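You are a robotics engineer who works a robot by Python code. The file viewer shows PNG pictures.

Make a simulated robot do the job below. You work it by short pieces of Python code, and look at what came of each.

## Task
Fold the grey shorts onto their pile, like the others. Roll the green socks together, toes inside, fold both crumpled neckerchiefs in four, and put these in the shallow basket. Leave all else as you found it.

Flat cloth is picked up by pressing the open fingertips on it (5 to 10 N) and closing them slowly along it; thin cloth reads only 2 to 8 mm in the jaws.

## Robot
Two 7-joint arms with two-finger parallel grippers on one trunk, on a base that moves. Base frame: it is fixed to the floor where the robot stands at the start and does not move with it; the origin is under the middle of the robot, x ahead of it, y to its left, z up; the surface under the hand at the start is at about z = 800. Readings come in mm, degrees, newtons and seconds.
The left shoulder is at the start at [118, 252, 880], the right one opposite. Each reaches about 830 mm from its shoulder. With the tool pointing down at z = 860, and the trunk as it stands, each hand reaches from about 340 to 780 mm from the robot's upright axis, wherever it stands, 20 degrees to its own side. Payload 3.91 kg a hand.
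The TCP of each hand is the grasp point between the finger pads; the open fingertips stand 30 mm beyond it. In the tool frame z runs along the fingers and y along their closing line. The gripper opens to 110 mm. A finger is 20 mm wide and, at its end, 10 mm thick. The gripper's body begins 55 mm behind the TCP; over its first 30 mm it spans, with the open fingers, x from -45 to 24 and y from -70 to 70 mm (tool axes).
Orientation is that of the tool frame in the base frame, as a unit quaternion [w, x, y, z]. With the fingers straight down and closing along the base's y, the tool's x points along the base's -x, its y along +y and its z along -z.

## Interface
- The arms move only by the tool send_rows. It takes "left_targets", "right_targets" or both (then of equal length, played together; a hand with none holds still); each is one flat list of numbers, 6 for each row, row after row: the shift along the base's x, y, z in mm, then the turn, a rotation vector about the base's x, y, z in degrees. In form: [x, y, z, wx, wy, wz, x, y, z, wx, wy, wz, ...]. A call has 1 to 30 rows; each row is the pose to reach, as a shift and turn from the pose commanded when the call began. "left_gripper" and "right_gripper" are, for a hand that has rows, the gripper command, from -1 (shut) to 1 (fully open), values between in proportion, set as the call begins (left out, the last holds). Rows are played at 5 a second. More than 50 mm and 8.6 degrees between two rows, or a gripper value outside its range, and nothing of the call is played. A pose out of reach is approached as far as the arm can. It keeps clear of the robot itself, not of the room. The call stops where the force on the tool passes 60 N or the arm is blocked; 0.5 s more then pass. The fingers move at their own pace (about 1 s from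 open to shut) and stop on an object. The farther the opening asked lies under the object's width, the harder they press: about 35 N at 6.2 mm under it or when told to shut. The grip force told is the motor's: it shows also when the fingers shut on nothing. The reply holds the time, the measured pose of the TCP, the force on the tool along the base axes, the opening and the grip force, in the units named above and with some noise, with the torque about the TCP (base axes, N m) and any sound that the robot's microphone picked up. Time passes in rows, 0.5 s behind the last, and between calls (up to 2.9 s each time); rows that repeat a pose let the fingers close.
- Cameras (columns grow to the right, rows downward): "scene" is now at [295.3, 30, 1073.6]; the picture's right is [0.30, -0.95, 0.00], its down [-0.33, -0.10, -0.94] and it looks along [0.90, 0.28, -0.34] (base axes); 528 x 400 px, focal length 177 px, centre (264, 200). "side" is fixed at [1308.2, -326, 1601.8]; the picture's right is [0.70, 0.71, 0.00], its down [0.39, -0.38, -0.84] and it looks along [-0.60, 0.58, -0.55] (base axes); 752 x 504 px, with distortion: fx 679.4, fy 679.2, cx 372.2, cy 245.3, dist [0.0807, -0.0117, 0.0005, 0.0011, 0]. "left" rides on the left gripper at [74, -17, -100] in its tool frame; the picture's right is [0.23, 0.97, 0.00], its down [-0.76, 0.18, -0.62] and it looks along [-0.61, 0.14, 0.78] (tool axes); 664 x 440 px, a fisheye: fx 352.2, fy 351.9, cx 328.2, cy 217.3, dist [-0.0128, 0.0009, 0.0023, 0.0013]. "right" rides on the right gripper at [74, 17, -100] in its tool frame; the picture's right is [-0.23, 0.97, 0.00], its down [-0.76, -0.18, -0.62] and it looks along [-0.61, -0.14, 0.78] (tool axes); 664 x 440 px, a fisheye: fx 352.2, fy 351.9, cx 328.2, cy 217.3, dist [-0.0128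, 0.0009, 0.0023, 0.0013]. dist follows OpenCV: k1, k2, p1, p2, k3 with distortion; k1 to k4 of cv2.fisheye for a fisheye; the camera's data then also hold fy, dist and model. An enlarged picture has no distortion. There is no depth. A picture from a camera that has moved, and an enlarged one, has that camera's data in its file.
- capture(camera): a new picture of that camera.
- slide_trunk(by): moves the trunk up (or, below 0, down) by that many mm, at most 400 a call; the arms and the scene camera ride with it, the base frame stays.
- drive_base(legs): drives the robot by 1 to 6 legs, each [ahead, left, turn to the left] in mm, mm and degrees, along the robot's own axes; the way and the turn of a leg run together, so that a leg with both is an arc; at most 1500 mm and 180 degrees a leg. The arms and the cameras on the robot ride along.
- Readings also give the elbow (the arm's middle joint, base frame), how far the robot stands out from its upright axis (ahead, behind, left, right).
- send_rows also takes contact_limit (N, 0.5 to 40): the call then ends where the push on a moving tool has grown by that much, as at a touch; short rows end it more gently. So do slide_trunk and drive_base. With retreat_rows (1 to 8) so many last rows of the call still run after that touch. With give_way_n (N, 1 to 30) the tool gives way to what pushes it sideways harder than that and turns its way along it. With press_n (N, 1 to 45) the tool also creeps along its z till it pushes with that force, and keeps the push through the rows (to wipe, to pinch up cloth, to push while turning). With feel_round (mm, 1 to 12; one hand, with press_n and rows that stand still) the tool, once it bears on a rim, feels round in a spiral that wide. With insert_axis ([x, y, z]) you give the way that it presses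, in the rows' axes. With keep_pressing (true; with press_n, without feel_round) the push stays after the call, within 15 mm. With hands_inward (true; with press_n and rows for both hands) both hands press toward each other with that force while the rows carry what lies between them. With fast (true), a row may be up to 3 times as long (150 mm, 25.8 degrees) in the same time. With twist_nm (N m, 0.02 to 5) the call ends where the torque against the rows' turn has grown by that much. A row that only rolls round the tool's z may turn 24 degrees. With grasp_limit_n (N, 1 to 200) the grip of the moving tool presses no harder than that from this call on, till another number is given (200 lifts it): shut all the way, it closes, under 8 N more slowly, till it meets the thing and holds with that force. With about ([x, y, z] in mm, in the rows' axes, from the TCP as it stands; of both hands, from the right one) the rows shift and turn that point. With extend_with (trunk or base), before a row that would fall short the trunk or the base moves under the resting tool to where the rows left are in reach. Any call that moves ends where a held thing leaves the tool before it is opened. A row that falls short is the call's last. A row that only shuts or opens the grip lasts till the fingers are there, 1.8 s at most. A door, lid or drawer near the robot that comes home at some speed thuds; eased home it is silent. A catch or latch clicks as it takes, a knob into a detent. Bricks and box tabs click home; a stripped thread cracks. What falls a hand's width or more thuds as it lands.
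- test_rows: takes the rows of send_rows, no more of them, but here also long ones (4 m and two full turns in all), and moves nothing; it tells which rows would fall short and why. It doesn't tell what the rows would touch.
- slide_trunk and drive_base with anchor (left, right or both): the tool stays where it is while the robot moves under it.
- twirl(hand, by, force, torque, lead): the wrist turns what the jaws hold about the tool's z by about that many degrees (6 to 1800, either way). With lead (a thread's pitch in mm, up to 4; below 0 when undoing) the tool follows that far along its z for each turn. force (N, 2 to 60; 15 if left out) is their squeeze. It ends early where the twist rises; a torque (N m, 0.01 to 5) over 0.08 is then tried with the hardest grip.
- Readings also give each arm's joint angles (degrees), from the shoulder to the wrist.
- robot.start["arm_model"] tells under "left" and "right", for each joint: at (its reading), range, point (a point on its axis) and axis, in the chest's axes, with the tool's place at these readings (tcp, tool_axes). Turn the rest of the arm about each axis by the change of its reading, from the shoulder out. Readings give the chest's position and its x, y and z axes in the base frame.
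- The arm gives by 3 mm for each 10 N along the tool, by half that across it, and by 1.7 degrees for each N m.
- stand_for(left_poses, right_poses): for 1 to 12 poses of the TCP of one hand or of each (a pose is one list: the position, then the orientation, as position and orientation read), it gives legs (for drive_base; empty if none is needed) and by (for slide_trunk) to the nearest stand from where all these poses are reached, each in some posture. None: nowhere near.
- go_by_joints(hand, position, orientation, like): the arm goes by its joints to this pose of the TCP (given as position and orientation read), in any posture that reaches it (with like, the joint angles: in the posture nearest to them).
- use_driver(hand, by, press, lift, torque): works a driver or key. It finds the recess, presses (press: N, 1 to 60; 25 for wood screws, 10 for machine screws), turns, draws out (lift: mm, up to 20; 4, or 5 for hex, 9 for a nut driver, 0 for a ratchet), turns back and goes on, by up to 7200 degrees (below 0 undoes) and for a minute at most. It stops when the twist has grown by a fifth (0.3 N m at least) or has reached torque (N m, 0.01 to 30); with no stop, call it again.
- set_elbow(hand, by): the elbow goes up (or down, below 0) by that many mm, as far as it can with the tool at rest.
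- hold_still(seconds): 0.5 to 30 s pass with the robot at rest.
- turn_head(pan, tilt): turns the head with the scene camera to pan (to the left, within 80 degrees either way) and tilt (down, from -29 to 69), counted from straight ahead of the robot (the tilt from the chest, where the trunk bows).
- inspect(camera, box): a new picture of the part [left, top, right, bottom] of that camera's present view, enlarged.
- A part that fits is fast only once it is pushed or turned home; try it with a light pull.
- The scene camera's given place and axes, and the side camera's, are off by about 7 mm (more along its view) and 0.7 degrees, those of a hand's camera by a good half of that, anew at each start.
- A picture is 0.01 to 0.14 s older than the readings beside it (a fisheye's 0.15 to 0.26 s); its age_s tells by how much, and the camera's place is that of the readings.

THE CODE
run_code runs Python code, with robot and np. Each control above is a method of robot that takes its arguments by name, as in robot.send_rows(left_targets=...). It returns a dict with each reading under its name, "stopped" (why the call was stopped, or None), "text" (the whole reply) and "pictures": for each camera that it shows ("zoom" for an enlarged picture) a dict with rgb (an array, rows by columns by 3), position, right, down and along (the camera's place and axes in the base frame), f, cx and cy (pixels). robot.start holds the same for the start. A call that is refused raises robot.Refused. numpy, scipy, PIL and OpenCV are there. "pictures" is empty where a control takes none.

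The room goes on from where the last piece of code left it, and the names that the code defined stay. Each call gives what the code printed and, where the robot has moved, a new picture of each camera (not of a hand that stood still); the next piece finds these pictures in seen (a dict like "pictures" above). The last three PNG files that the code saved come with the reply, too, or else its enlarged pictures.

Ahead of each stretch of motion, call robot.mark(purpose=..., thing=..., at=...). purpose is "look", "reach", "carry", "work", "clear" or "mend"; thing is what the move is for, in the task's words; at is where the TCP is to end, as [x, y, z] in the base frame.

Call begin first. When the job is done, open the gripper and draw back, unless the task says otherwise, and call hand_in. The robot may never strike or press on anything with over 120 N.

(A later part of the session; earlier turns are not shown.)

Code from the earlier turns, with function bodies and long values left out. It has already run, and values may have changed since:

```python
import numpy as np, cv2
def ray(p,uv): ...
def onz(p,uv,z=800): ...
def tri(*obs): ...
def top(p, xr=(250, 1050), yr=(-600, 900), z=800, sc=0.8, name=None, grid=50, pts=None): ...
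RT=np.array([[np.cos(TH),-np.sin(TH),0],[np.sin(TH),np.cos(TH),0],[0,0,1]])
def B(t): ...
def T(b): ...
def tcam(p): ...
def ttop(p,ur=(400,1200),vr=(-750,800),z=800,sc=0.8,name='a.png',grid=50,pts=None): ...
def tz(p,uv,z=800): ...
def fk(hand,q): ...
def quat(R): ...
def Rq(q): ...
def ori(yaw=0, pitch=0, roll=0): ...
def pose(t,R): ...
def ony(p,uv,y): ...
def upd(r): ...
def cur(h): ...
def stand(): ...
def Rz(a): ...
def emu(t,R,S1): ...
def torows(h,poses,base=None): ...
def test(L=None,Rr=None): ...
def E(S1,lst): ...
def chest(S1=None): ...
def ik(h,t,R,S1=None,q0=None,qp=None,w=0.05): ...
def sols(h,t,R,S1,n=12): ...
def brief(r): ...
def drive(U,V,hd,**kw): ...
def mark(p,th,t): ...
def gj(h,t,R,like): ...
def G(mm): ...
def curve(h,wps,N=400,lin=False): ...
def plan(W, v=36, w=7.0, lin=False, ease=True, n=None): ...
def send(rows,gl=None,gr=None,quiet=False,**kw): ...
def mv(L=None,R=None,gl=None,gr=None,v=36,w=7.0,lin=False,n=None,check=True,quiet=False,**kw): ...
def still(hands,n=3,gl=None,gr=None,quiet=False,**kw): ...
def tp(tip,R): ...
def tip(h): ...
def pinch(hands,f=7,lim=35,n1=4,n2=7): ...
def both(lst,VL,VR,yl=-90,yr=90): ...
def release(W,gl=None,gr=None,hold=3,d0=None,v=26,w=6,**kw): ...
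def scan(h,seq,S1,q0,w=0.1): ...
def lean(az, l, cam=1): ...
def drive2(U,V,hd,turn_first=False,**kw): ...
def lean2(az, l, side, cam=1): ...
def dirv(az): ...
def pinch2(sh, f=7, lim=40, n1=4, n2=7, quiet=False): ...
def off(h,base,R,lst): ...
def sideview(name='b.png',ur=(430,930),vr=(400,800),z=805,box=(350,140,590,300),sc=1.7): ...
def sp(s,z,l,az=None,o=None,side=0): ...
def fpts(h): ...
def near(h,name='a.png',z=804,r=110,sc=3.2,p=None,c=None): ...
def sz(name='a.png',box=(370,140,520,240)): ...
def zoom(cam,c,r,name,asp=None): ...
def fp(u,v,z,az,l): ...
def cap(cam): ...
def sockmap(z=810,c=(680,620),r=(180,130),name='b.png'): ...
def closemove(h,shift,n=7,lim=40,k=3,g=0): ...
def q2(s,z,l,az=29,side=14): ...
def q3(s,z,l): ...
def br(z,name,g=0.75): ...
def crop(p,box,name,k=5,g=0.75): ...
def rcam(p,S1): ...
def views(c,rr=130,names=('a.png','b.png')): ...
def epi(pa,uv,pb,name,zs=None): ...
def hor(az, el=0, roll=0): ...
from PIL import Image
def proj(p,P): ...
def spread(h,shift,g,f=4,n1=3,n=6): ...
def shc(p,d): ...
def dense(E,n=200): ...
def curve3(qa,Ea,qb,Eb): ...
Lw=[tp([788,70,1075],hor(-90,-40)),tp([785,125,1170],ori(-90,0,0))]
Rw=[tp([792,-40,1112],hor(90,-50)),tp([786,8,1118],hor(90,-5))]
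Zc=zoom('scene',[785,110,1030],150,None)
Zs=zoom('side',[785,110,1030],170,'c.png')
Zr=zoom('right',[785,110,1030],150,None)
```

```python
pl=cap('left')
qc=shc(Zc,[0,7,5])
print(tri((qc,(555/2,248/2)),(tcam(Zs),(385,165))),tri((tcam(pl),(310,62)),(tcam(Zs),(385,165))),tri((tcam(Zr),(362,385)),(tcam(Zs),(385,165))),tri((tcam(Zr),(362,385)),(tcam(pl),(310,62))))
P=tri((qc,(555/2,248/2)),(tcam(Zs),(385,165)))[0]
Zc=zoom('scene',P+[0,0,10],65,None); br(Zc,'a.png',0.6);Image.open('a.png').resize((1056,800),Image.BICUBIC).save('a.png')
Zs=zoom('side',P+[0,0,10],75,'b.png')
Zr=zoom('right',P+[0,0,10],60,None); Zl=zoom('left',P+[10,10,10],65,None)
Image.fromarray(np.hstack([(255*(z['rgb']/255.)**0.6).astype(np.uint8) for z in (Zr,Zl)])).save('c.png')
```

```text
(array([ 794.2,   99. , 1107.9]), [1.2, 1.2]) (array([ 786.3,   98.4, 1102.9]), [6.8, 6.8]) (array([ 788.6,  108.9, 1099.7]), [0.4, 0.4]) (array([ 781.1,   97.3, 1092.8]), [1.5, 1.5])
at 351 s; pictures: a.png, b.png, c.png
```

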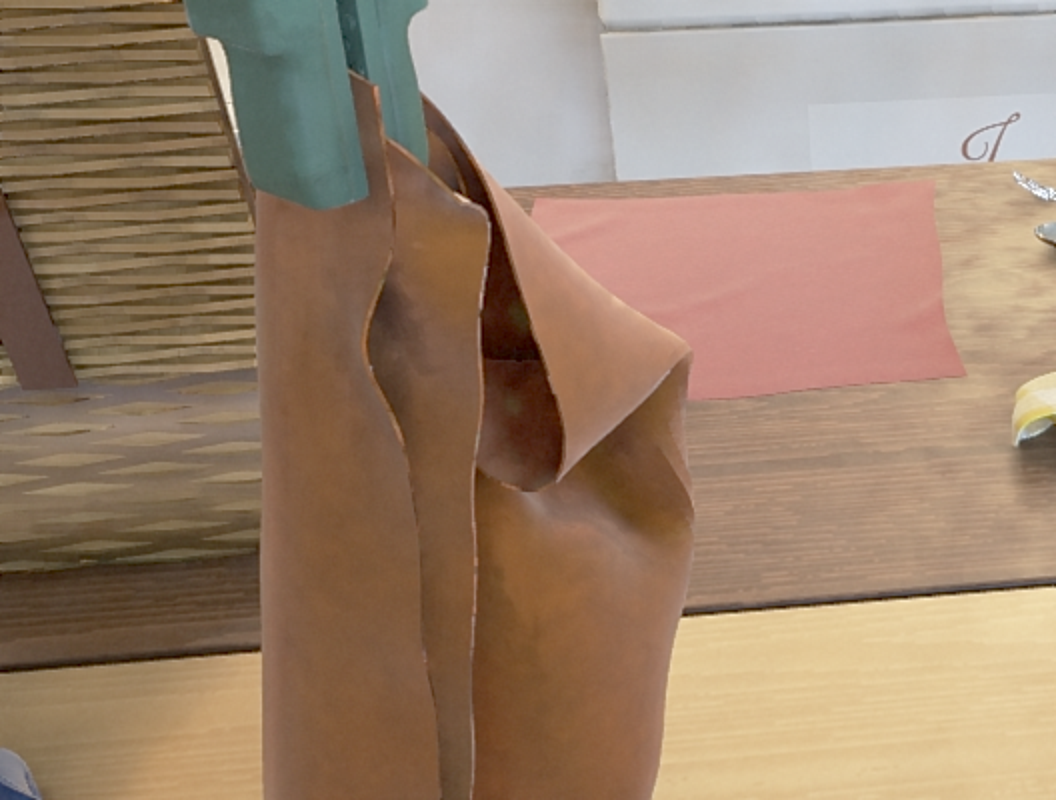

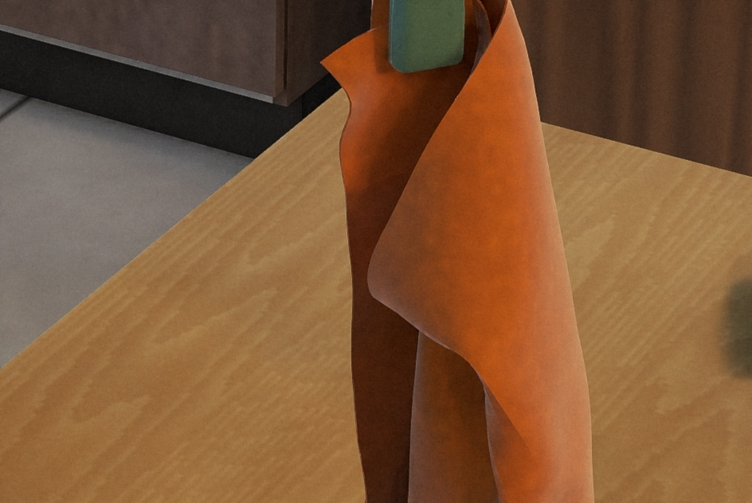

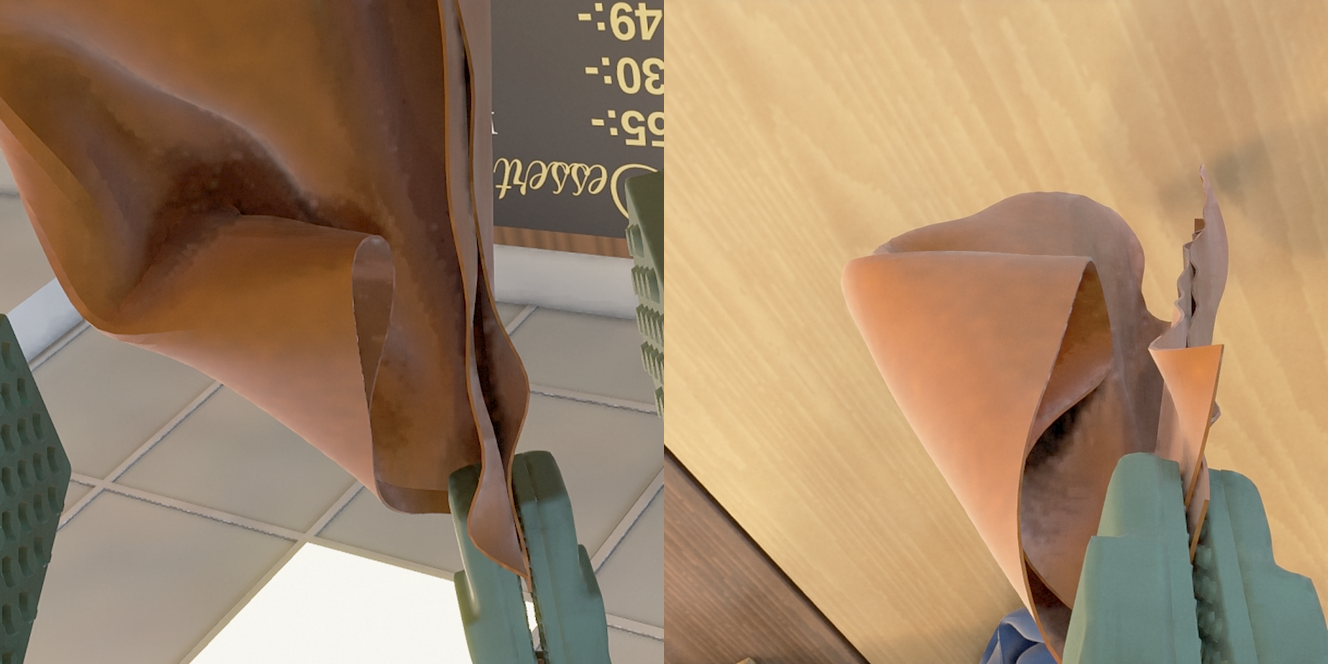

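```python
qc=shc(Zc,[0,7,5]);qs=tcam(Zs);qr=tcam(Zr);ql=tcam(Zl)
print('P',tri((qr,(358,245)),(qs,(370,285))),tri((qr,(358,245)),(ql,(428,259))),tri((qr,(358,245)),(qc,(562/2,478/2))))
print('Q',tri((qr,(105,330)),(qs,(470,358))),tri((qr,(105,330)),(ql,(181,275))),tri((qr,(105,330)),(qc,(690/2,355/2))))
print('corner',tri((qr,(478,548)),(qs,(321,62))),tri((qr,(478,548)),(qc,(487/2,212/2))))
print('side edge',curve3(qr,[(495,470),(480,400),(470,340),(466,280),(458,220),(450,150),(445,50)],qs,[(321,62),(350,100),(340,155),(350,240),(353,320),(357,420),(365,500)]))
print('outer top edge',curve3(qr,[(355,265),(362,330),(370,400),(374,470)],qs,[(370,285),(372,255),(410,175),(450,105),(490,45),(503,0)]))
print('inner top edge',curve3(qr,[(375,236),(390,250),(394,290),(385,350),(372,400)],qc,np.array([(562,478),(530,490),(495,478),(478,460),(470,420)])/2))
print('finger',tri((qr,(452,472)),(qs,(397,72))))
```

```text
P (array([ 788.7,  107. , 1100.1]), [1.1, 1.1]) (array([ 781.6,   97.2, 1093.4]), [0.4, 0.4]) (array([ 792.4,  104.9, 1102.2]), [4.3, 4.3])
Q (array([ 834.9,   79.2, 1106.1]), [1.5, 1.5]) (array([ 830.5,   74. , 1104.8]), [2.2, 2.2]) (array([ 834.8,   78.4, 1108.2]), [1.7, 1.7])
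corner (array([ 773.3,  105.5, 1169.7]), [3.9, 3.9]) (array([ 779. ,  107.1, 1170.7]), [1.6, 1.6])
side edge [[7.7470e+02 1.1460e+02 1.1532e+03 1.0000e-01]
 [7.7380e+02 1.1310e+02 1.1349e+03 2.0000e-01]
 [7.7470e+02 1.1500e+02 1.1225e+03 2.0000e-01]
 [7.7470e+02 1.1750e+02 1.1109e+03 1.0000e-01]
 [7.7490e+02 1.1880e+02 1.0993e+03 3.0000e-01]
 [7.7490e+02 1.2040e+02 1.0863e+03 2.0000e-01]
 [7.7440e+02 1.2380e+02 1.0695e+03 4.0000e-01]]
outer top edge [[7.8940e+02 1.0470e+02 1.1022e+03 4.0000e-01]
 [7.9070e+02 1.0350e+02 1.1156e+03 2.0000e-01]
 [7.9720e+02 1.0810e+02 1.1358e+03 1.0000e-01]
 [8.0640e+02 1.1390e+02 1.1596e+03 1.0000e-01]]
inner top edge [[ 793.9  117.5 1103.6    2.9]
 [ 790.4  116.7 1105.8    3. ]
 [ 792.4  117.6 1115.2    0. ]
 [ 781.    97.4 1114.9    2.3]
 [ 780.7   90.2 1121.1   10.6]]
finger (array([ 789.3,  121.6, 1164.3]), [2.9, 2.9])
at 351 s; pictures: none, as the robot has not moved
```

```python
def yz(a,R): return RT@Rz(a)@RT.T@R
mark('mend','orange neckerchief',[760,170,1190])
r=mv(L=[tp([770,160,1174],yz(75,ori(-90,0,20))),tp([750,195,1176],yz(20,ori(-90,0,58)))],R=[tp([712,18,1050],hor(58,0)),tp([705,40,1042],hor(62,0))],gr=46,v=20,w=8)
Zc=zoom('scene',[750,180,1040],150,None); br(Zc,'b.png',0.7);Image.open('b.png').resize((1056,800),Image.BICUBIC).save('b.png')
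Zs=zoom('side',[750,180,1040],170,'c.png')
Zr=zoom('right',[750,170,1040],130,None); br(Zr,'a.png',0.7)
```

```text
Traceback (most recent call last):
  File "code143", line 4, in <module>
    r=mv(L=[tp([770,160,1174],yz(75,ori(-90,0,20))),tp([750,195,1176],yz(20,ori(-90,0,58)))],R=[tp([712,18,1050],hor(58,0)),tp([705,40,1042],hor(62,0))],gr=46,v=20,w=8)
  File "code16", line 53, in mv
    if 'every row is in reach' not in tx: raise RuntimeError(tx)
                                          ^^^^^^^^^^^^^^^^^^^^^^
RuntimeError: left hand would fall short: row 10, 11, 12, 13, 14, 15, 16, 17, 18, 19 (row 10: joint 1, 6 at its end (1 is at the shoulder); short by 1.0 mm and 3.0 degrees; no clear posture reaches the last pose from here; it does with the base 100.0 mm ahead and 0.0 to the left and the trunk moved by 150.0; with extend_with the robot looks for a place from which the rows are in reach)
at 351 s; pictures: scene, side
```

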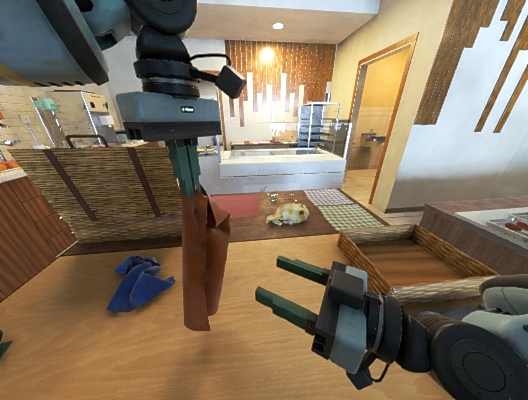

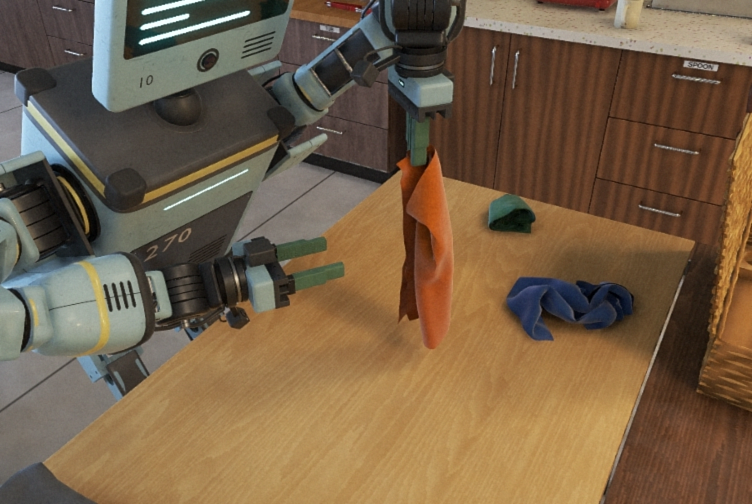

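```python
for a,l in [(195,30),(190,35),(185,35),(195,45),(180,30)]:
    W={'left':[tp([775,120,1174],yz((140+a)/2,ori(-90,0,l/2))),tp([765,110,1176],yz(a,ori(-90,0,l)))]}
    rows=plan(W,20,8)
    print(a,l,test(rows['left'])[:200])
```

```text
195 30 every row is in reach
190 35 every row is in reach
185 35 every row is in reach
195 45 every row is in reach
180 30 every row is in reach
at 351 s; pictures: scene, side
```

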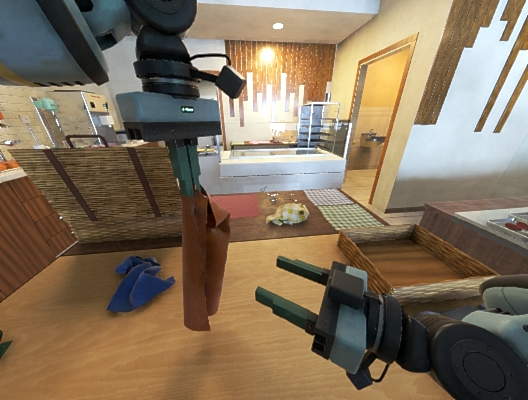

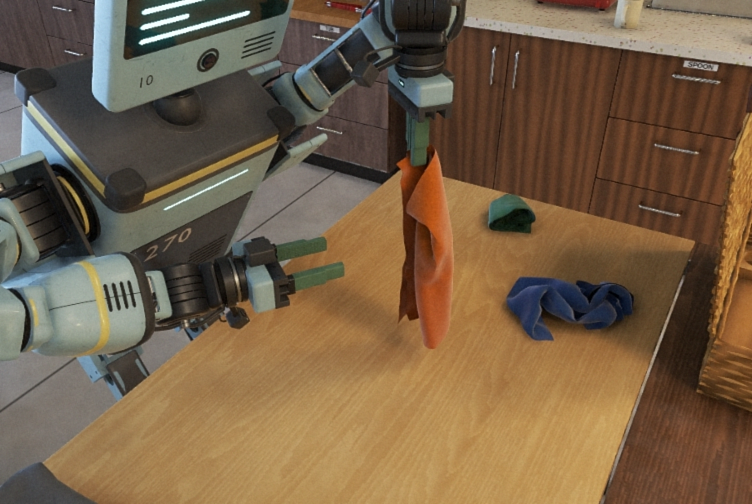

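```python
a,l=190,35
mark('mend','orange neckerchief',[765,125,1200])
r=mv(L=[tp([775,120,1174],yz((140+a)/2,ori(-90,0,l/2))),tp([765,110,1176],yz(a,ori(-90,0,l)))],R=[tp([735,12,1060],hor(65,0)),tp([755,15,1065],hor(72,0))],gr=40,v=20,w=7)
Zc=zoom('scene',[775,110,1080],100,None); br(Zc,'a.png',0.6);Image.open('a.png').resize((1056,800),Image.BICUBIC).save('a.png')
Zs=zoom('side',[775,110,1080],110,'b.png')
Zr=zoom('right',[775,110,1090],80,None); Zl=zoom('left',[785,110,1100],70,None)
Image.fromarray(np.hstack([(255*(z['rgb']/255.)**0.6).astype(np.uint8) for z in (Zr,)])).save('c.png')
```

```text
t 353.8 stopped None stand [279.5  70.6  -8.1] trunk [-347.0, 168.0]
  left [ 762.7  127.1 1200.5] z [ 0.1  -0.56 -0.82] y [-0.98 -0.18 -0.  ] F [0.4 0.2 0.1] open 2.3 grip 35.1 q [157, 44, -89, 100, 127, -76, 170] elb [ 624.  492. 1236.]
  right [ 745.4  -12.7 1066.2] z [ 0.3   0.95 -0.  ] y [-0.95  0.3   0.01] F [-1.4 -1.1  0.9] open 39.9 grip 0.1 q [96, 46, -63, 120, 116, -20, -35] elb [ 515. -438.  989.]
  >> left joints allow a turn about the tool's z of: [350.0, 0.0]
  >> right joints allow a turn about the tool's z of: [250.0, -140.0]
at 355 s; pictures: scene, right, left, side, a.png, b.png, c.png
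```

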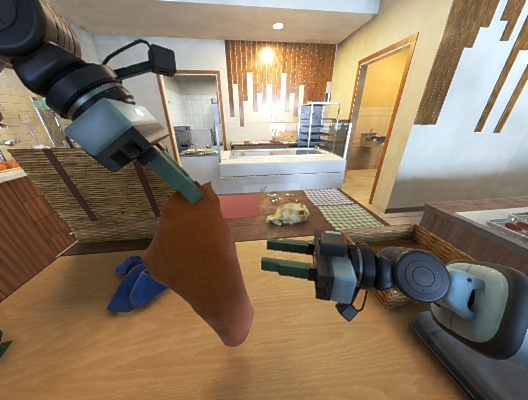

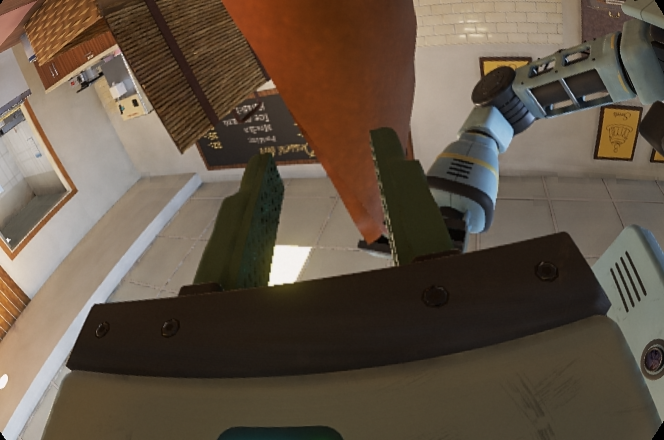

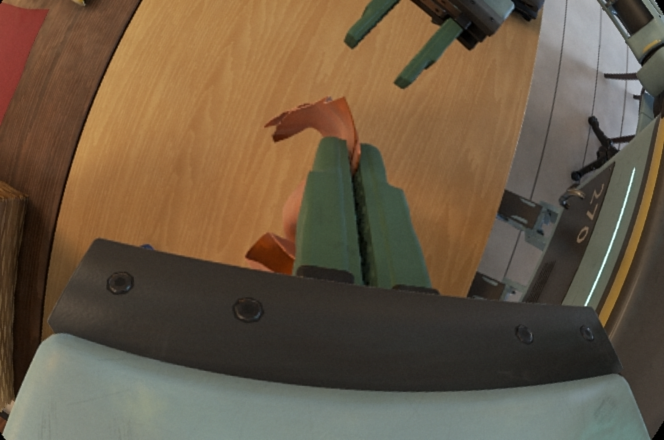

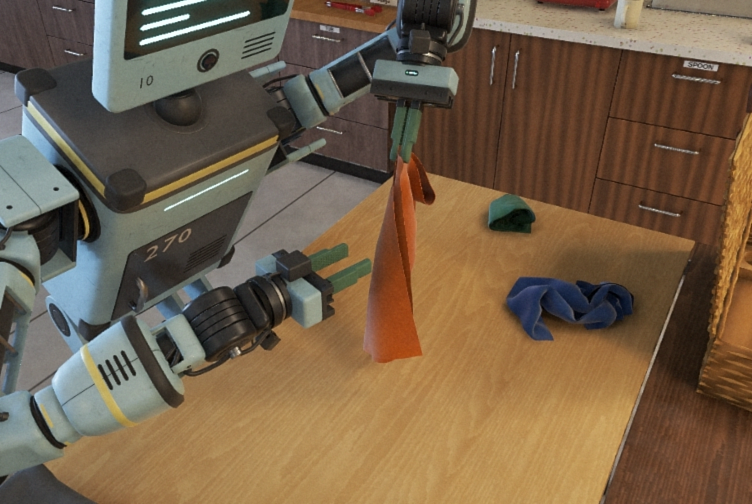

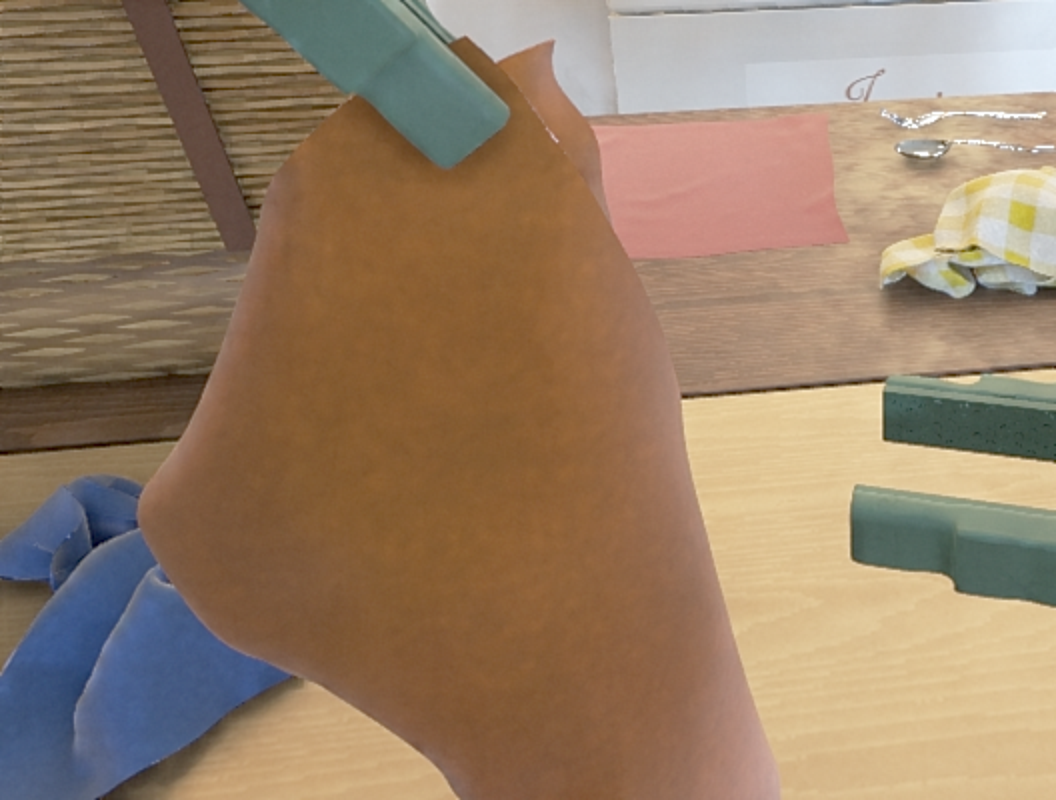

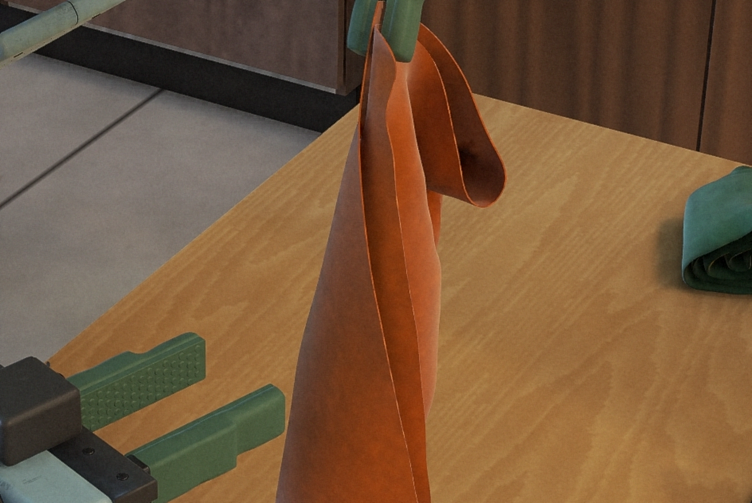

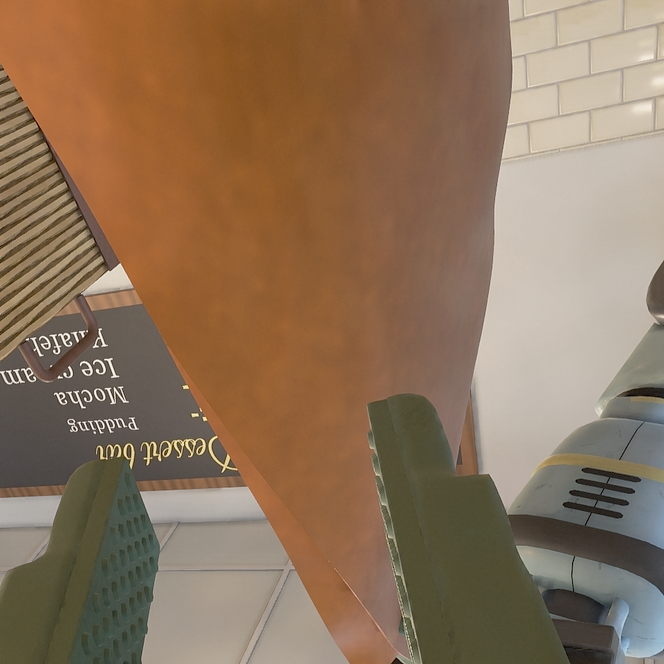

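```python
qc=shc(Zc,[0,7,5]);qs=tcam(Zs)
pl=cap('left')
Zl=zoom('left',[790,170,1070],80,None); br(Zl,'a.png',0.6)
for z in (1110,1100,1090,1080,1070,1060,1050):
    P=tz(Zs,(487,206),z)[0]; print(P.round(),(proj(qc,[P])*2).round(),proj(tcam(Zl),[P]).round())
print('side edge',[tz(Zs,(378,290),z)[0].round() for z in (1080,1060)])
Zs2=zoom('side',[790,165,1090],55,'b.png')
Zc2=zoom('scene',[775,130,1000],190,None); br(Zc2,'c.png',0.6);Image.open('c.png').resize((1056,800),Image.BICUBIC).save('c.png')
```

```text
[ 819.  124. 1110.] [[522. 258.]] [[302. 109.]]
[ 811.  139. 1100.] [[472. 300.]] [[317. 187.]]
[ 804.  155. 1090.] [[421. 342.]] [[330. 256.]]
[ 797.  171. 1080.] [[369. 385.]] [[341. 319.]]
[ 789.  187. 1070.] [[316. 430.]] [[352. 377.]]
[ 782.  202. 1060.] [[261. 476.]] [[361. 429.]]
[ 775.  218. 1050.] [[205. 522.]] [[370. 477.]]
side edge [array([ 789.,   83., 1080.]), array([ 774.,  112., 1060.])]
at 357 s; pictures: a.png, b.png, c.png
```

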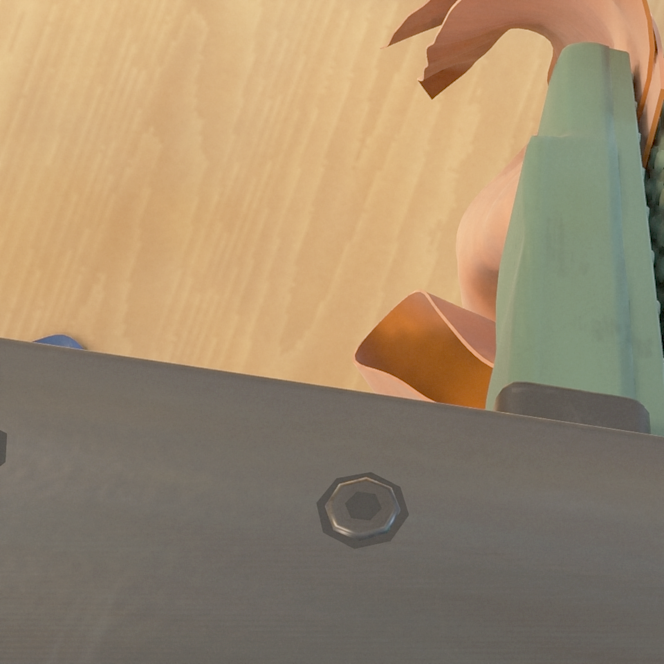

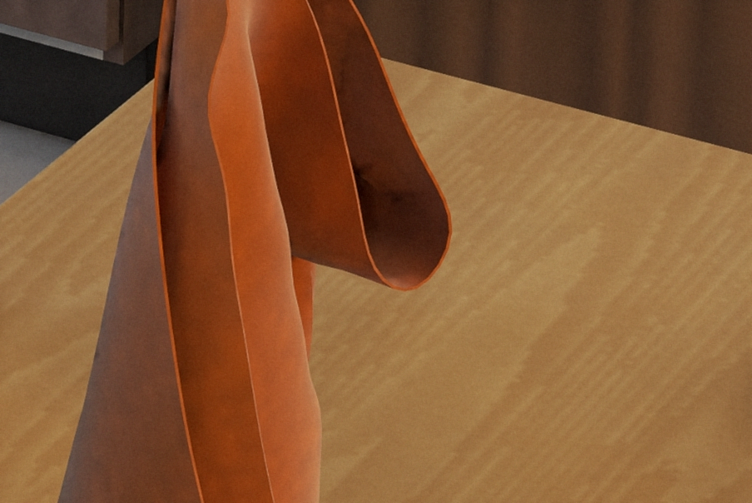

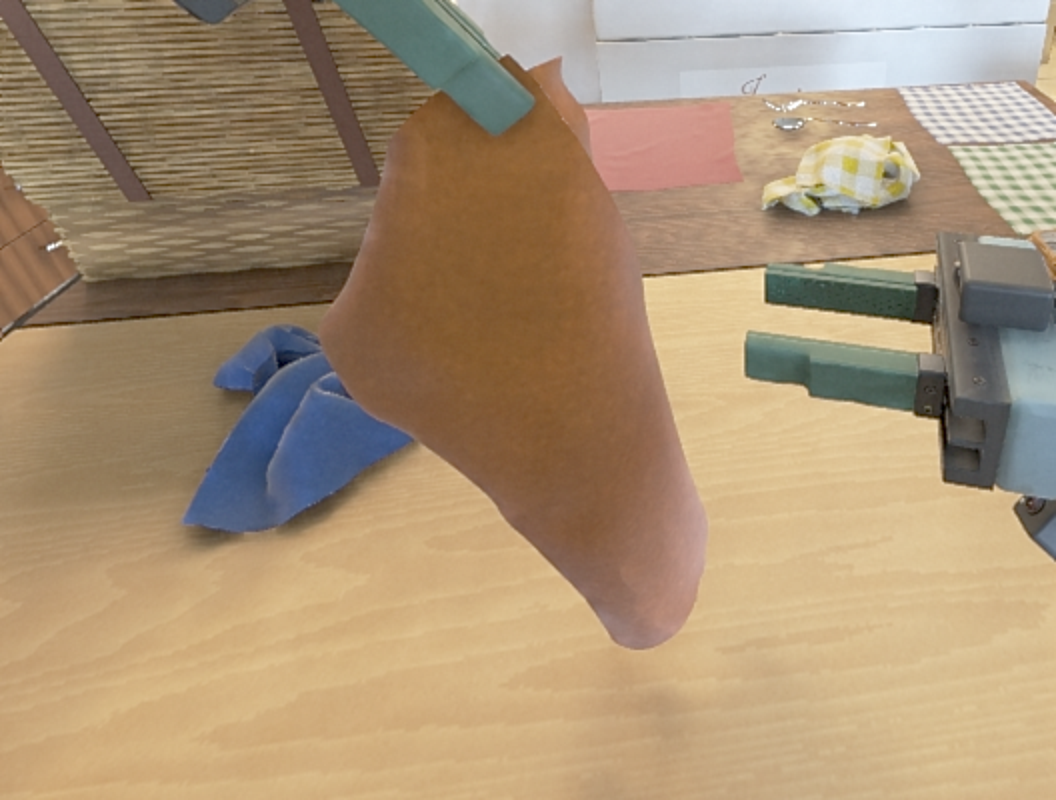

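```python
mark('mend','orange neckerchief',[755,120,1204])
r=mv(L=[tp([750,110,1176],yz(155,ori(-90,0,22)))],R=[tp([785,25,1078],hor(80,0))],v=14,w=5)
Zc=zoom('scene',[775,110,1080],100,None); br(Zc,'a.png',0.6);Image.open('a.png').resize((1056,800),Image.BICUBIC).save('a.png')
Zs=zoom('side',[775,110,1080],110,'b.png')
Zr=zoom('right',[785,120,1090],80,None); Zl=zoom('left',[785,120,1090],70,None)
Image.fromarray(np.hstack([(255*(z['rgb']/255.)**0.6).astype(np.uint8) for z in (Zr,Zl)])).save('c.png')
```

```text
t 359.6 stopped None stand [279.5  70.7  -8.1] trunk [-347.0, 168.0]
  left [ 755.   120.5 1203.7] z [-0.16 -0.35 -0.92] y [-0.91  0.42  0.  ] F [ 0.1  0.2 -0.1] open 2.3 grip 35.2 q [153, 32, -85, 85, 134, -98, 137] elb [ 655.  430. 1243.]
  right [ 779.9   -4.4 1077.5] z [ 0.18  0.98 -0.  ] y [-0.98  0.18 -0.01] F [-1.5 -1.4  0.6] open 39.9 grip 0.1 q [93, 36, -54, 107, 126, -36, -48] elb [ 546. -399.  965.]
  >> left joints allow a turn about the tool's z of: [320.0, -40.0]
  >> right joints allow a turn about the tool's z of: [250.0, -130.0]
at 360 s; pictures: scene, right, left, side, a.png, b.png, c.png
```

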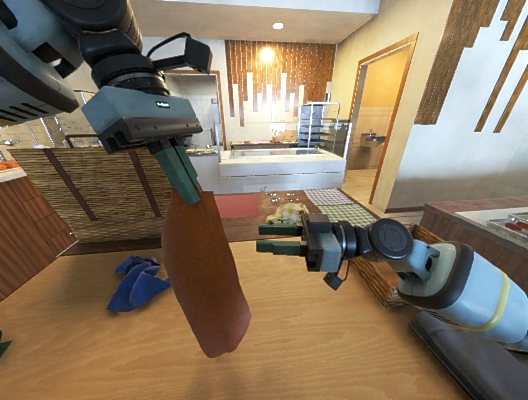

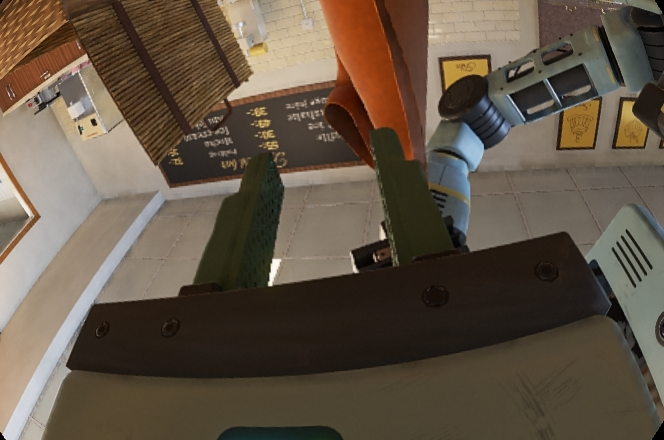

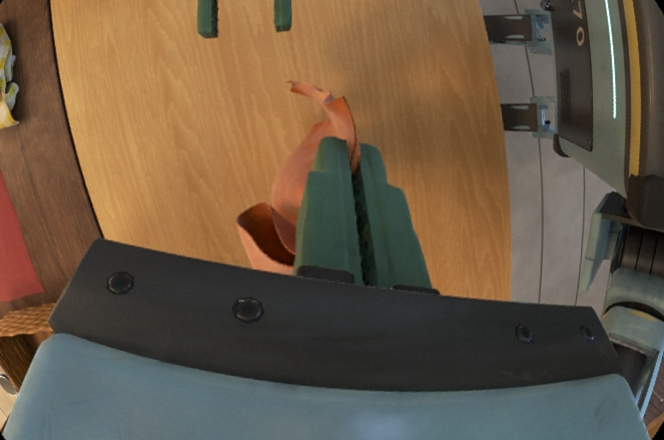

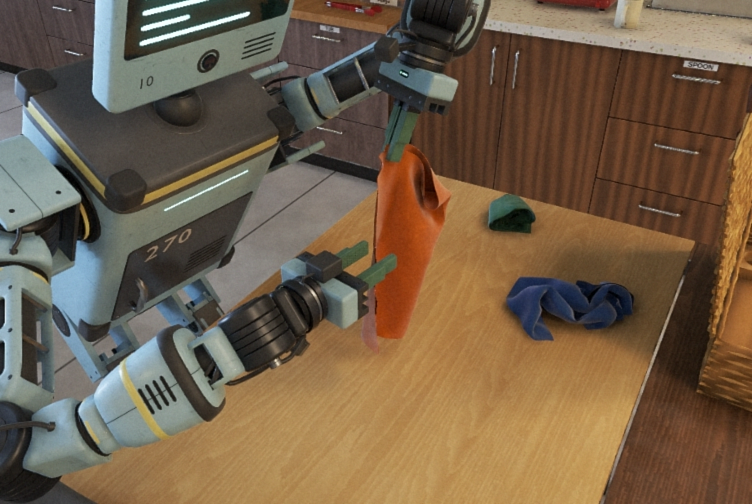

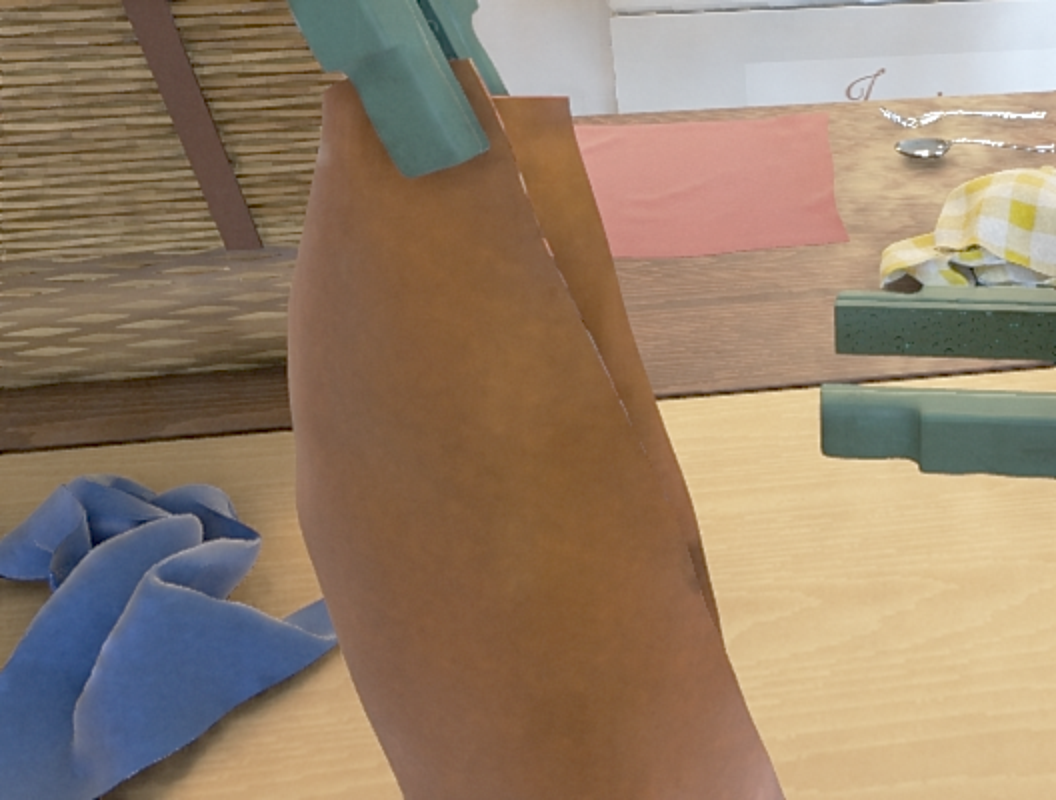

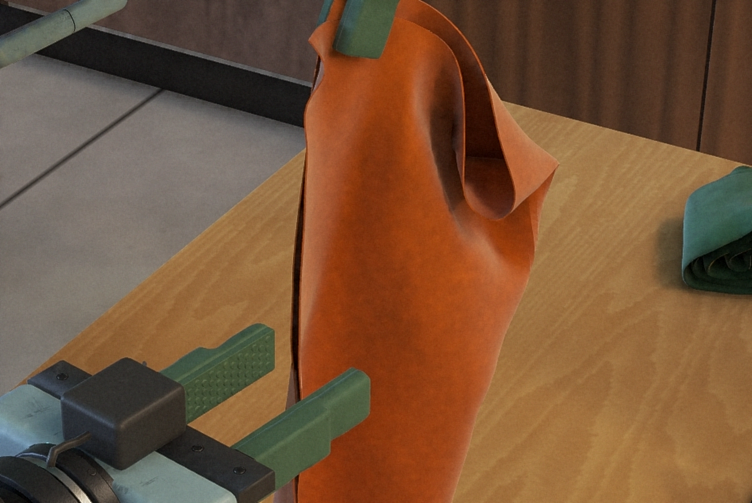

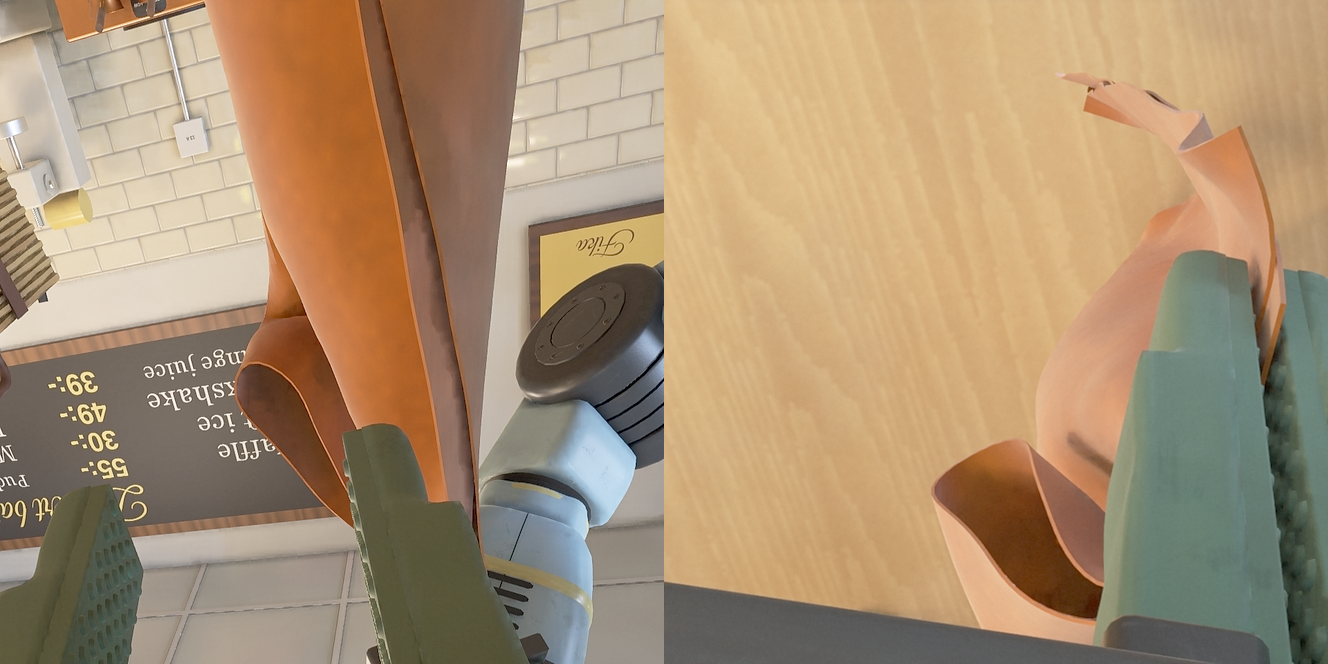

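```python
qs=tcam(Zs);qr=tcam(Zr);ql=tcam(Zl)
print('P',tri((qr,(250,363)),(qs,(495,218))),tri((qr,(250,363)),(ql,(310,458))))
print('edge',curve3(qr,[(345,515),(290,455),(255,420),(238,385),(245,365),(270,365),(295,392),(315,430),(335,470)],qs,[(410,0),(460,50),(495,110),(508,170),(514,205),(497,218),(470,205),(463,170),(462,110),(455,50),(420,18)]))
print('Q',tri((qr,(265,322)),(qs,(556,165))))
print('side',curve3(qr,[(440,480),(425,370),(405,250),(385,130)],qs,[(310,120),(305,200),(300,300),(298,400),(298,500)]))
print('bulge',[tz(Zl,(372,390),z)[0].round() for z in (1100,1050,1000)])
```

```text
P (array([ 810.6,  145.4, 1092.7]), [2.4, 2.4]) (array([ 805.4,  140. , 1091.7]), [1.8, 1.8])
edge [[7.8900e+02 1.5600e+02 1.1589e+03 2.0000e-01]
 [8.0500e+02 1.5790e+02 1.1333e+03 1.0000e-01]
 [8.0710e+02 1.2990e+02 1.1062e+03 0.0000e+00]
 [8.1200e+02 1.3780e+02 1.0975e+03 2.0000e-01]
 [8.1380e+02 1.5850e+02 1.0993e+03 1.0000e-01]
 [8.0210e+02 1.4370e+02 1.0950e+03 1.0000e-01]
 [8.0160e+02 1.7090e+02 1.1161e+03 0.0000e+00]
 [7.9310e+02 1.5030e+02 1.1216e+03 4.0000e-01]
 [7.8940e+02 1.5340e+02 1.1389e+03 4.0000e-01]]
Q (array([ 815.4,  196.2, 1096.8]), [3.2, 3.2])
side [[7.5190e+02 8.3800e+01 1.1080e+03 2.0000e-01]
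 [7.5300e+02 7.9300e+01 1.0775e+03 2.0000e-01]
 [7.5470e+02 7.5700e+01 1.0509e+03 2.0000e-01]
 [7.5600e+02 7.2400e+01 1.0292e+03 0.0000e+00]]
bulge [array([ 784.,  126., 1100.]), array([ 790.,  135., 1050.]), array([ 796.,  144., 1000.])]
at 360 s; pictures: none, as the robot has not moved
```

```python
mark('mend','orange neckerchief',[809,131,1102])
r=mv(R=[tp([808,65,1096],hor(90,0)),tp([809,122,1102],hor(94,0))],gr=29,v=22)
Zs=zoom('side',[800,135,1100],70,'b.png')
Zr=zoom('right',[805,135,1100],45,None); Zl=zoom('left',[800,135,1100],60,None)
Image.fromarray(np.hstack([(255*(z['rgb']/255.)**0.6).astype(np.uint8) for z in (Zr,Zl)])).save('c.png')
```

```text
t 362.2 stopped None stand [279.5  70.7  -8.1] trunk [-347.0, 168.0]
  left [ 754.8  120.4 1203.7] z [-0.16 -0.35 -0.92] y [-0.91  0.42  0.  ] F [ 0.2  0.3 -0.1] open 2.3 grip 34.8 q [153, 32, -85, 85, 134, -98, 137] elb [ 655.  430. 1243.]
  right [ 810.4   92.7 1101.9] z [-0.07  1.    0.  ] y [-1.   -0.07  0.  ] F [-1.3 -1.8  1. ] open 28.7 grip 0.1 q [100, 15, -55, 84, 132, -51, -56] elb [ 618. -292.  982.]
  >> right joints allow a turn about the tool's z of: [240.0, -120.0]
at 362 s; pictures: scene, right, side, b.png, c.png
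```

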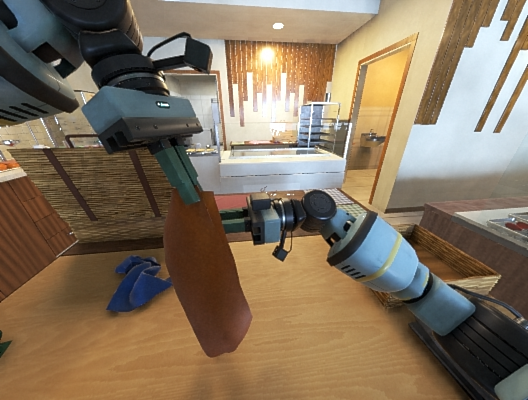

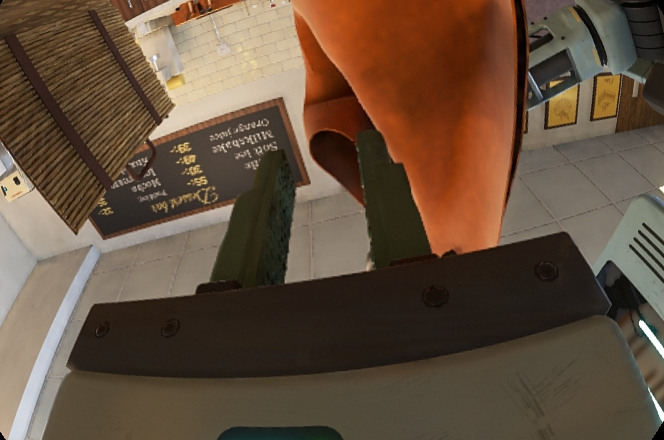

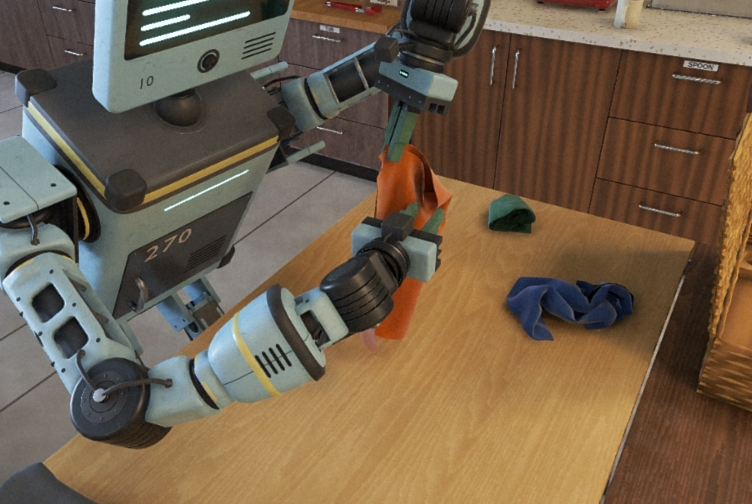

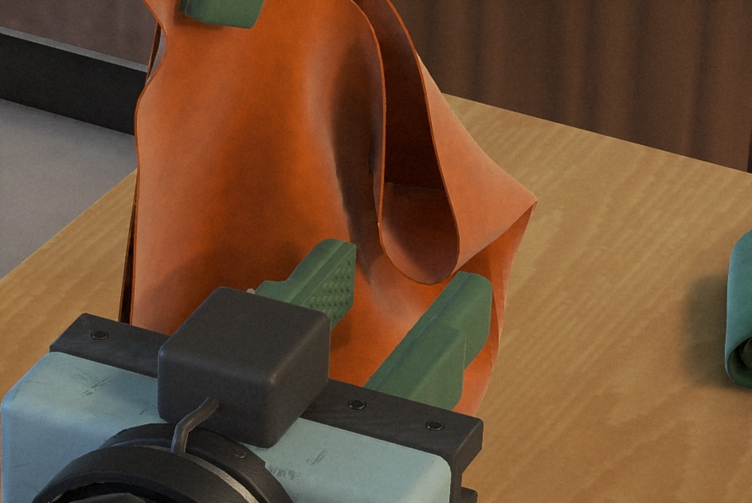

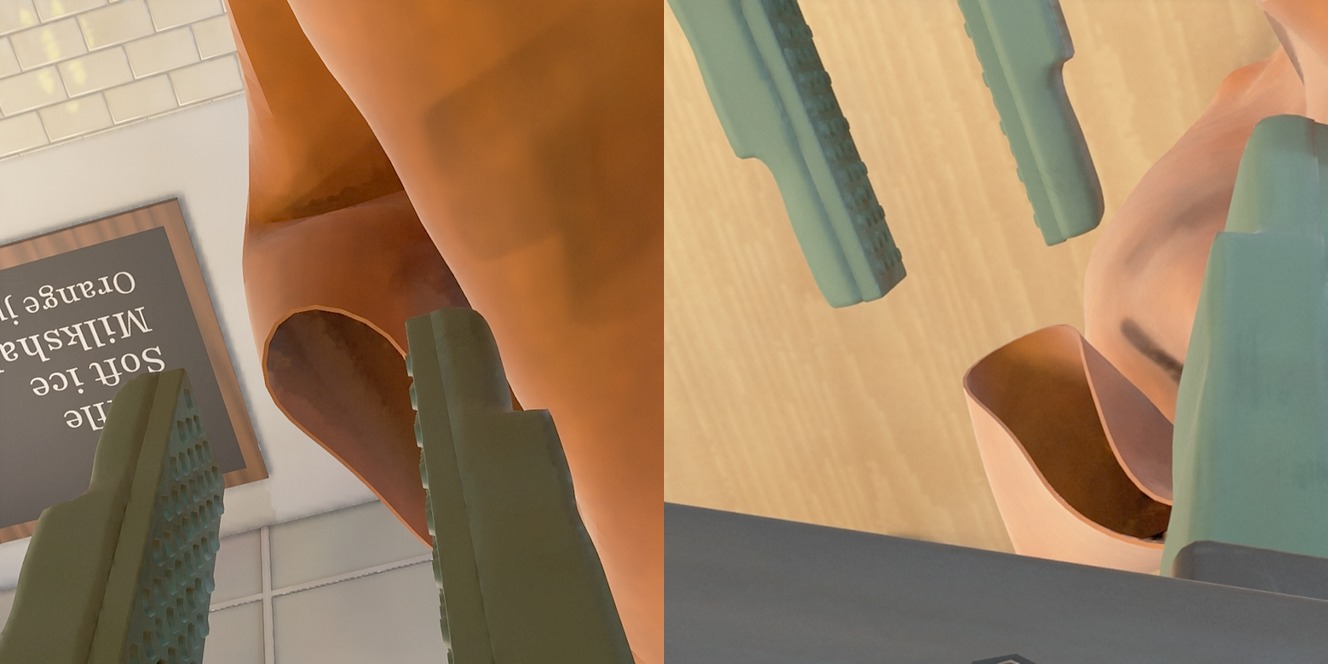

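```python
r=mv(R=[tp([803,134,1103],hor(94,0)),tp([801,160,1103],hor(94,0))],v=12,quiet=True)
Zs=zoom('side',[800,145,1100],60,'b.png')
Zr=zoom('right',[803,150,1100],40,None); Zl=zoom('left',[800,145,1100],50,None)
Image.fromarray(np.hstack([(255*(z['rgb']/255.)**0.6).astype(np.uint8) for z in (Zr,Zl)])).save('c.png')
```

```text
at 364 s; pictures: scene, right, side, b.png, c.png
```

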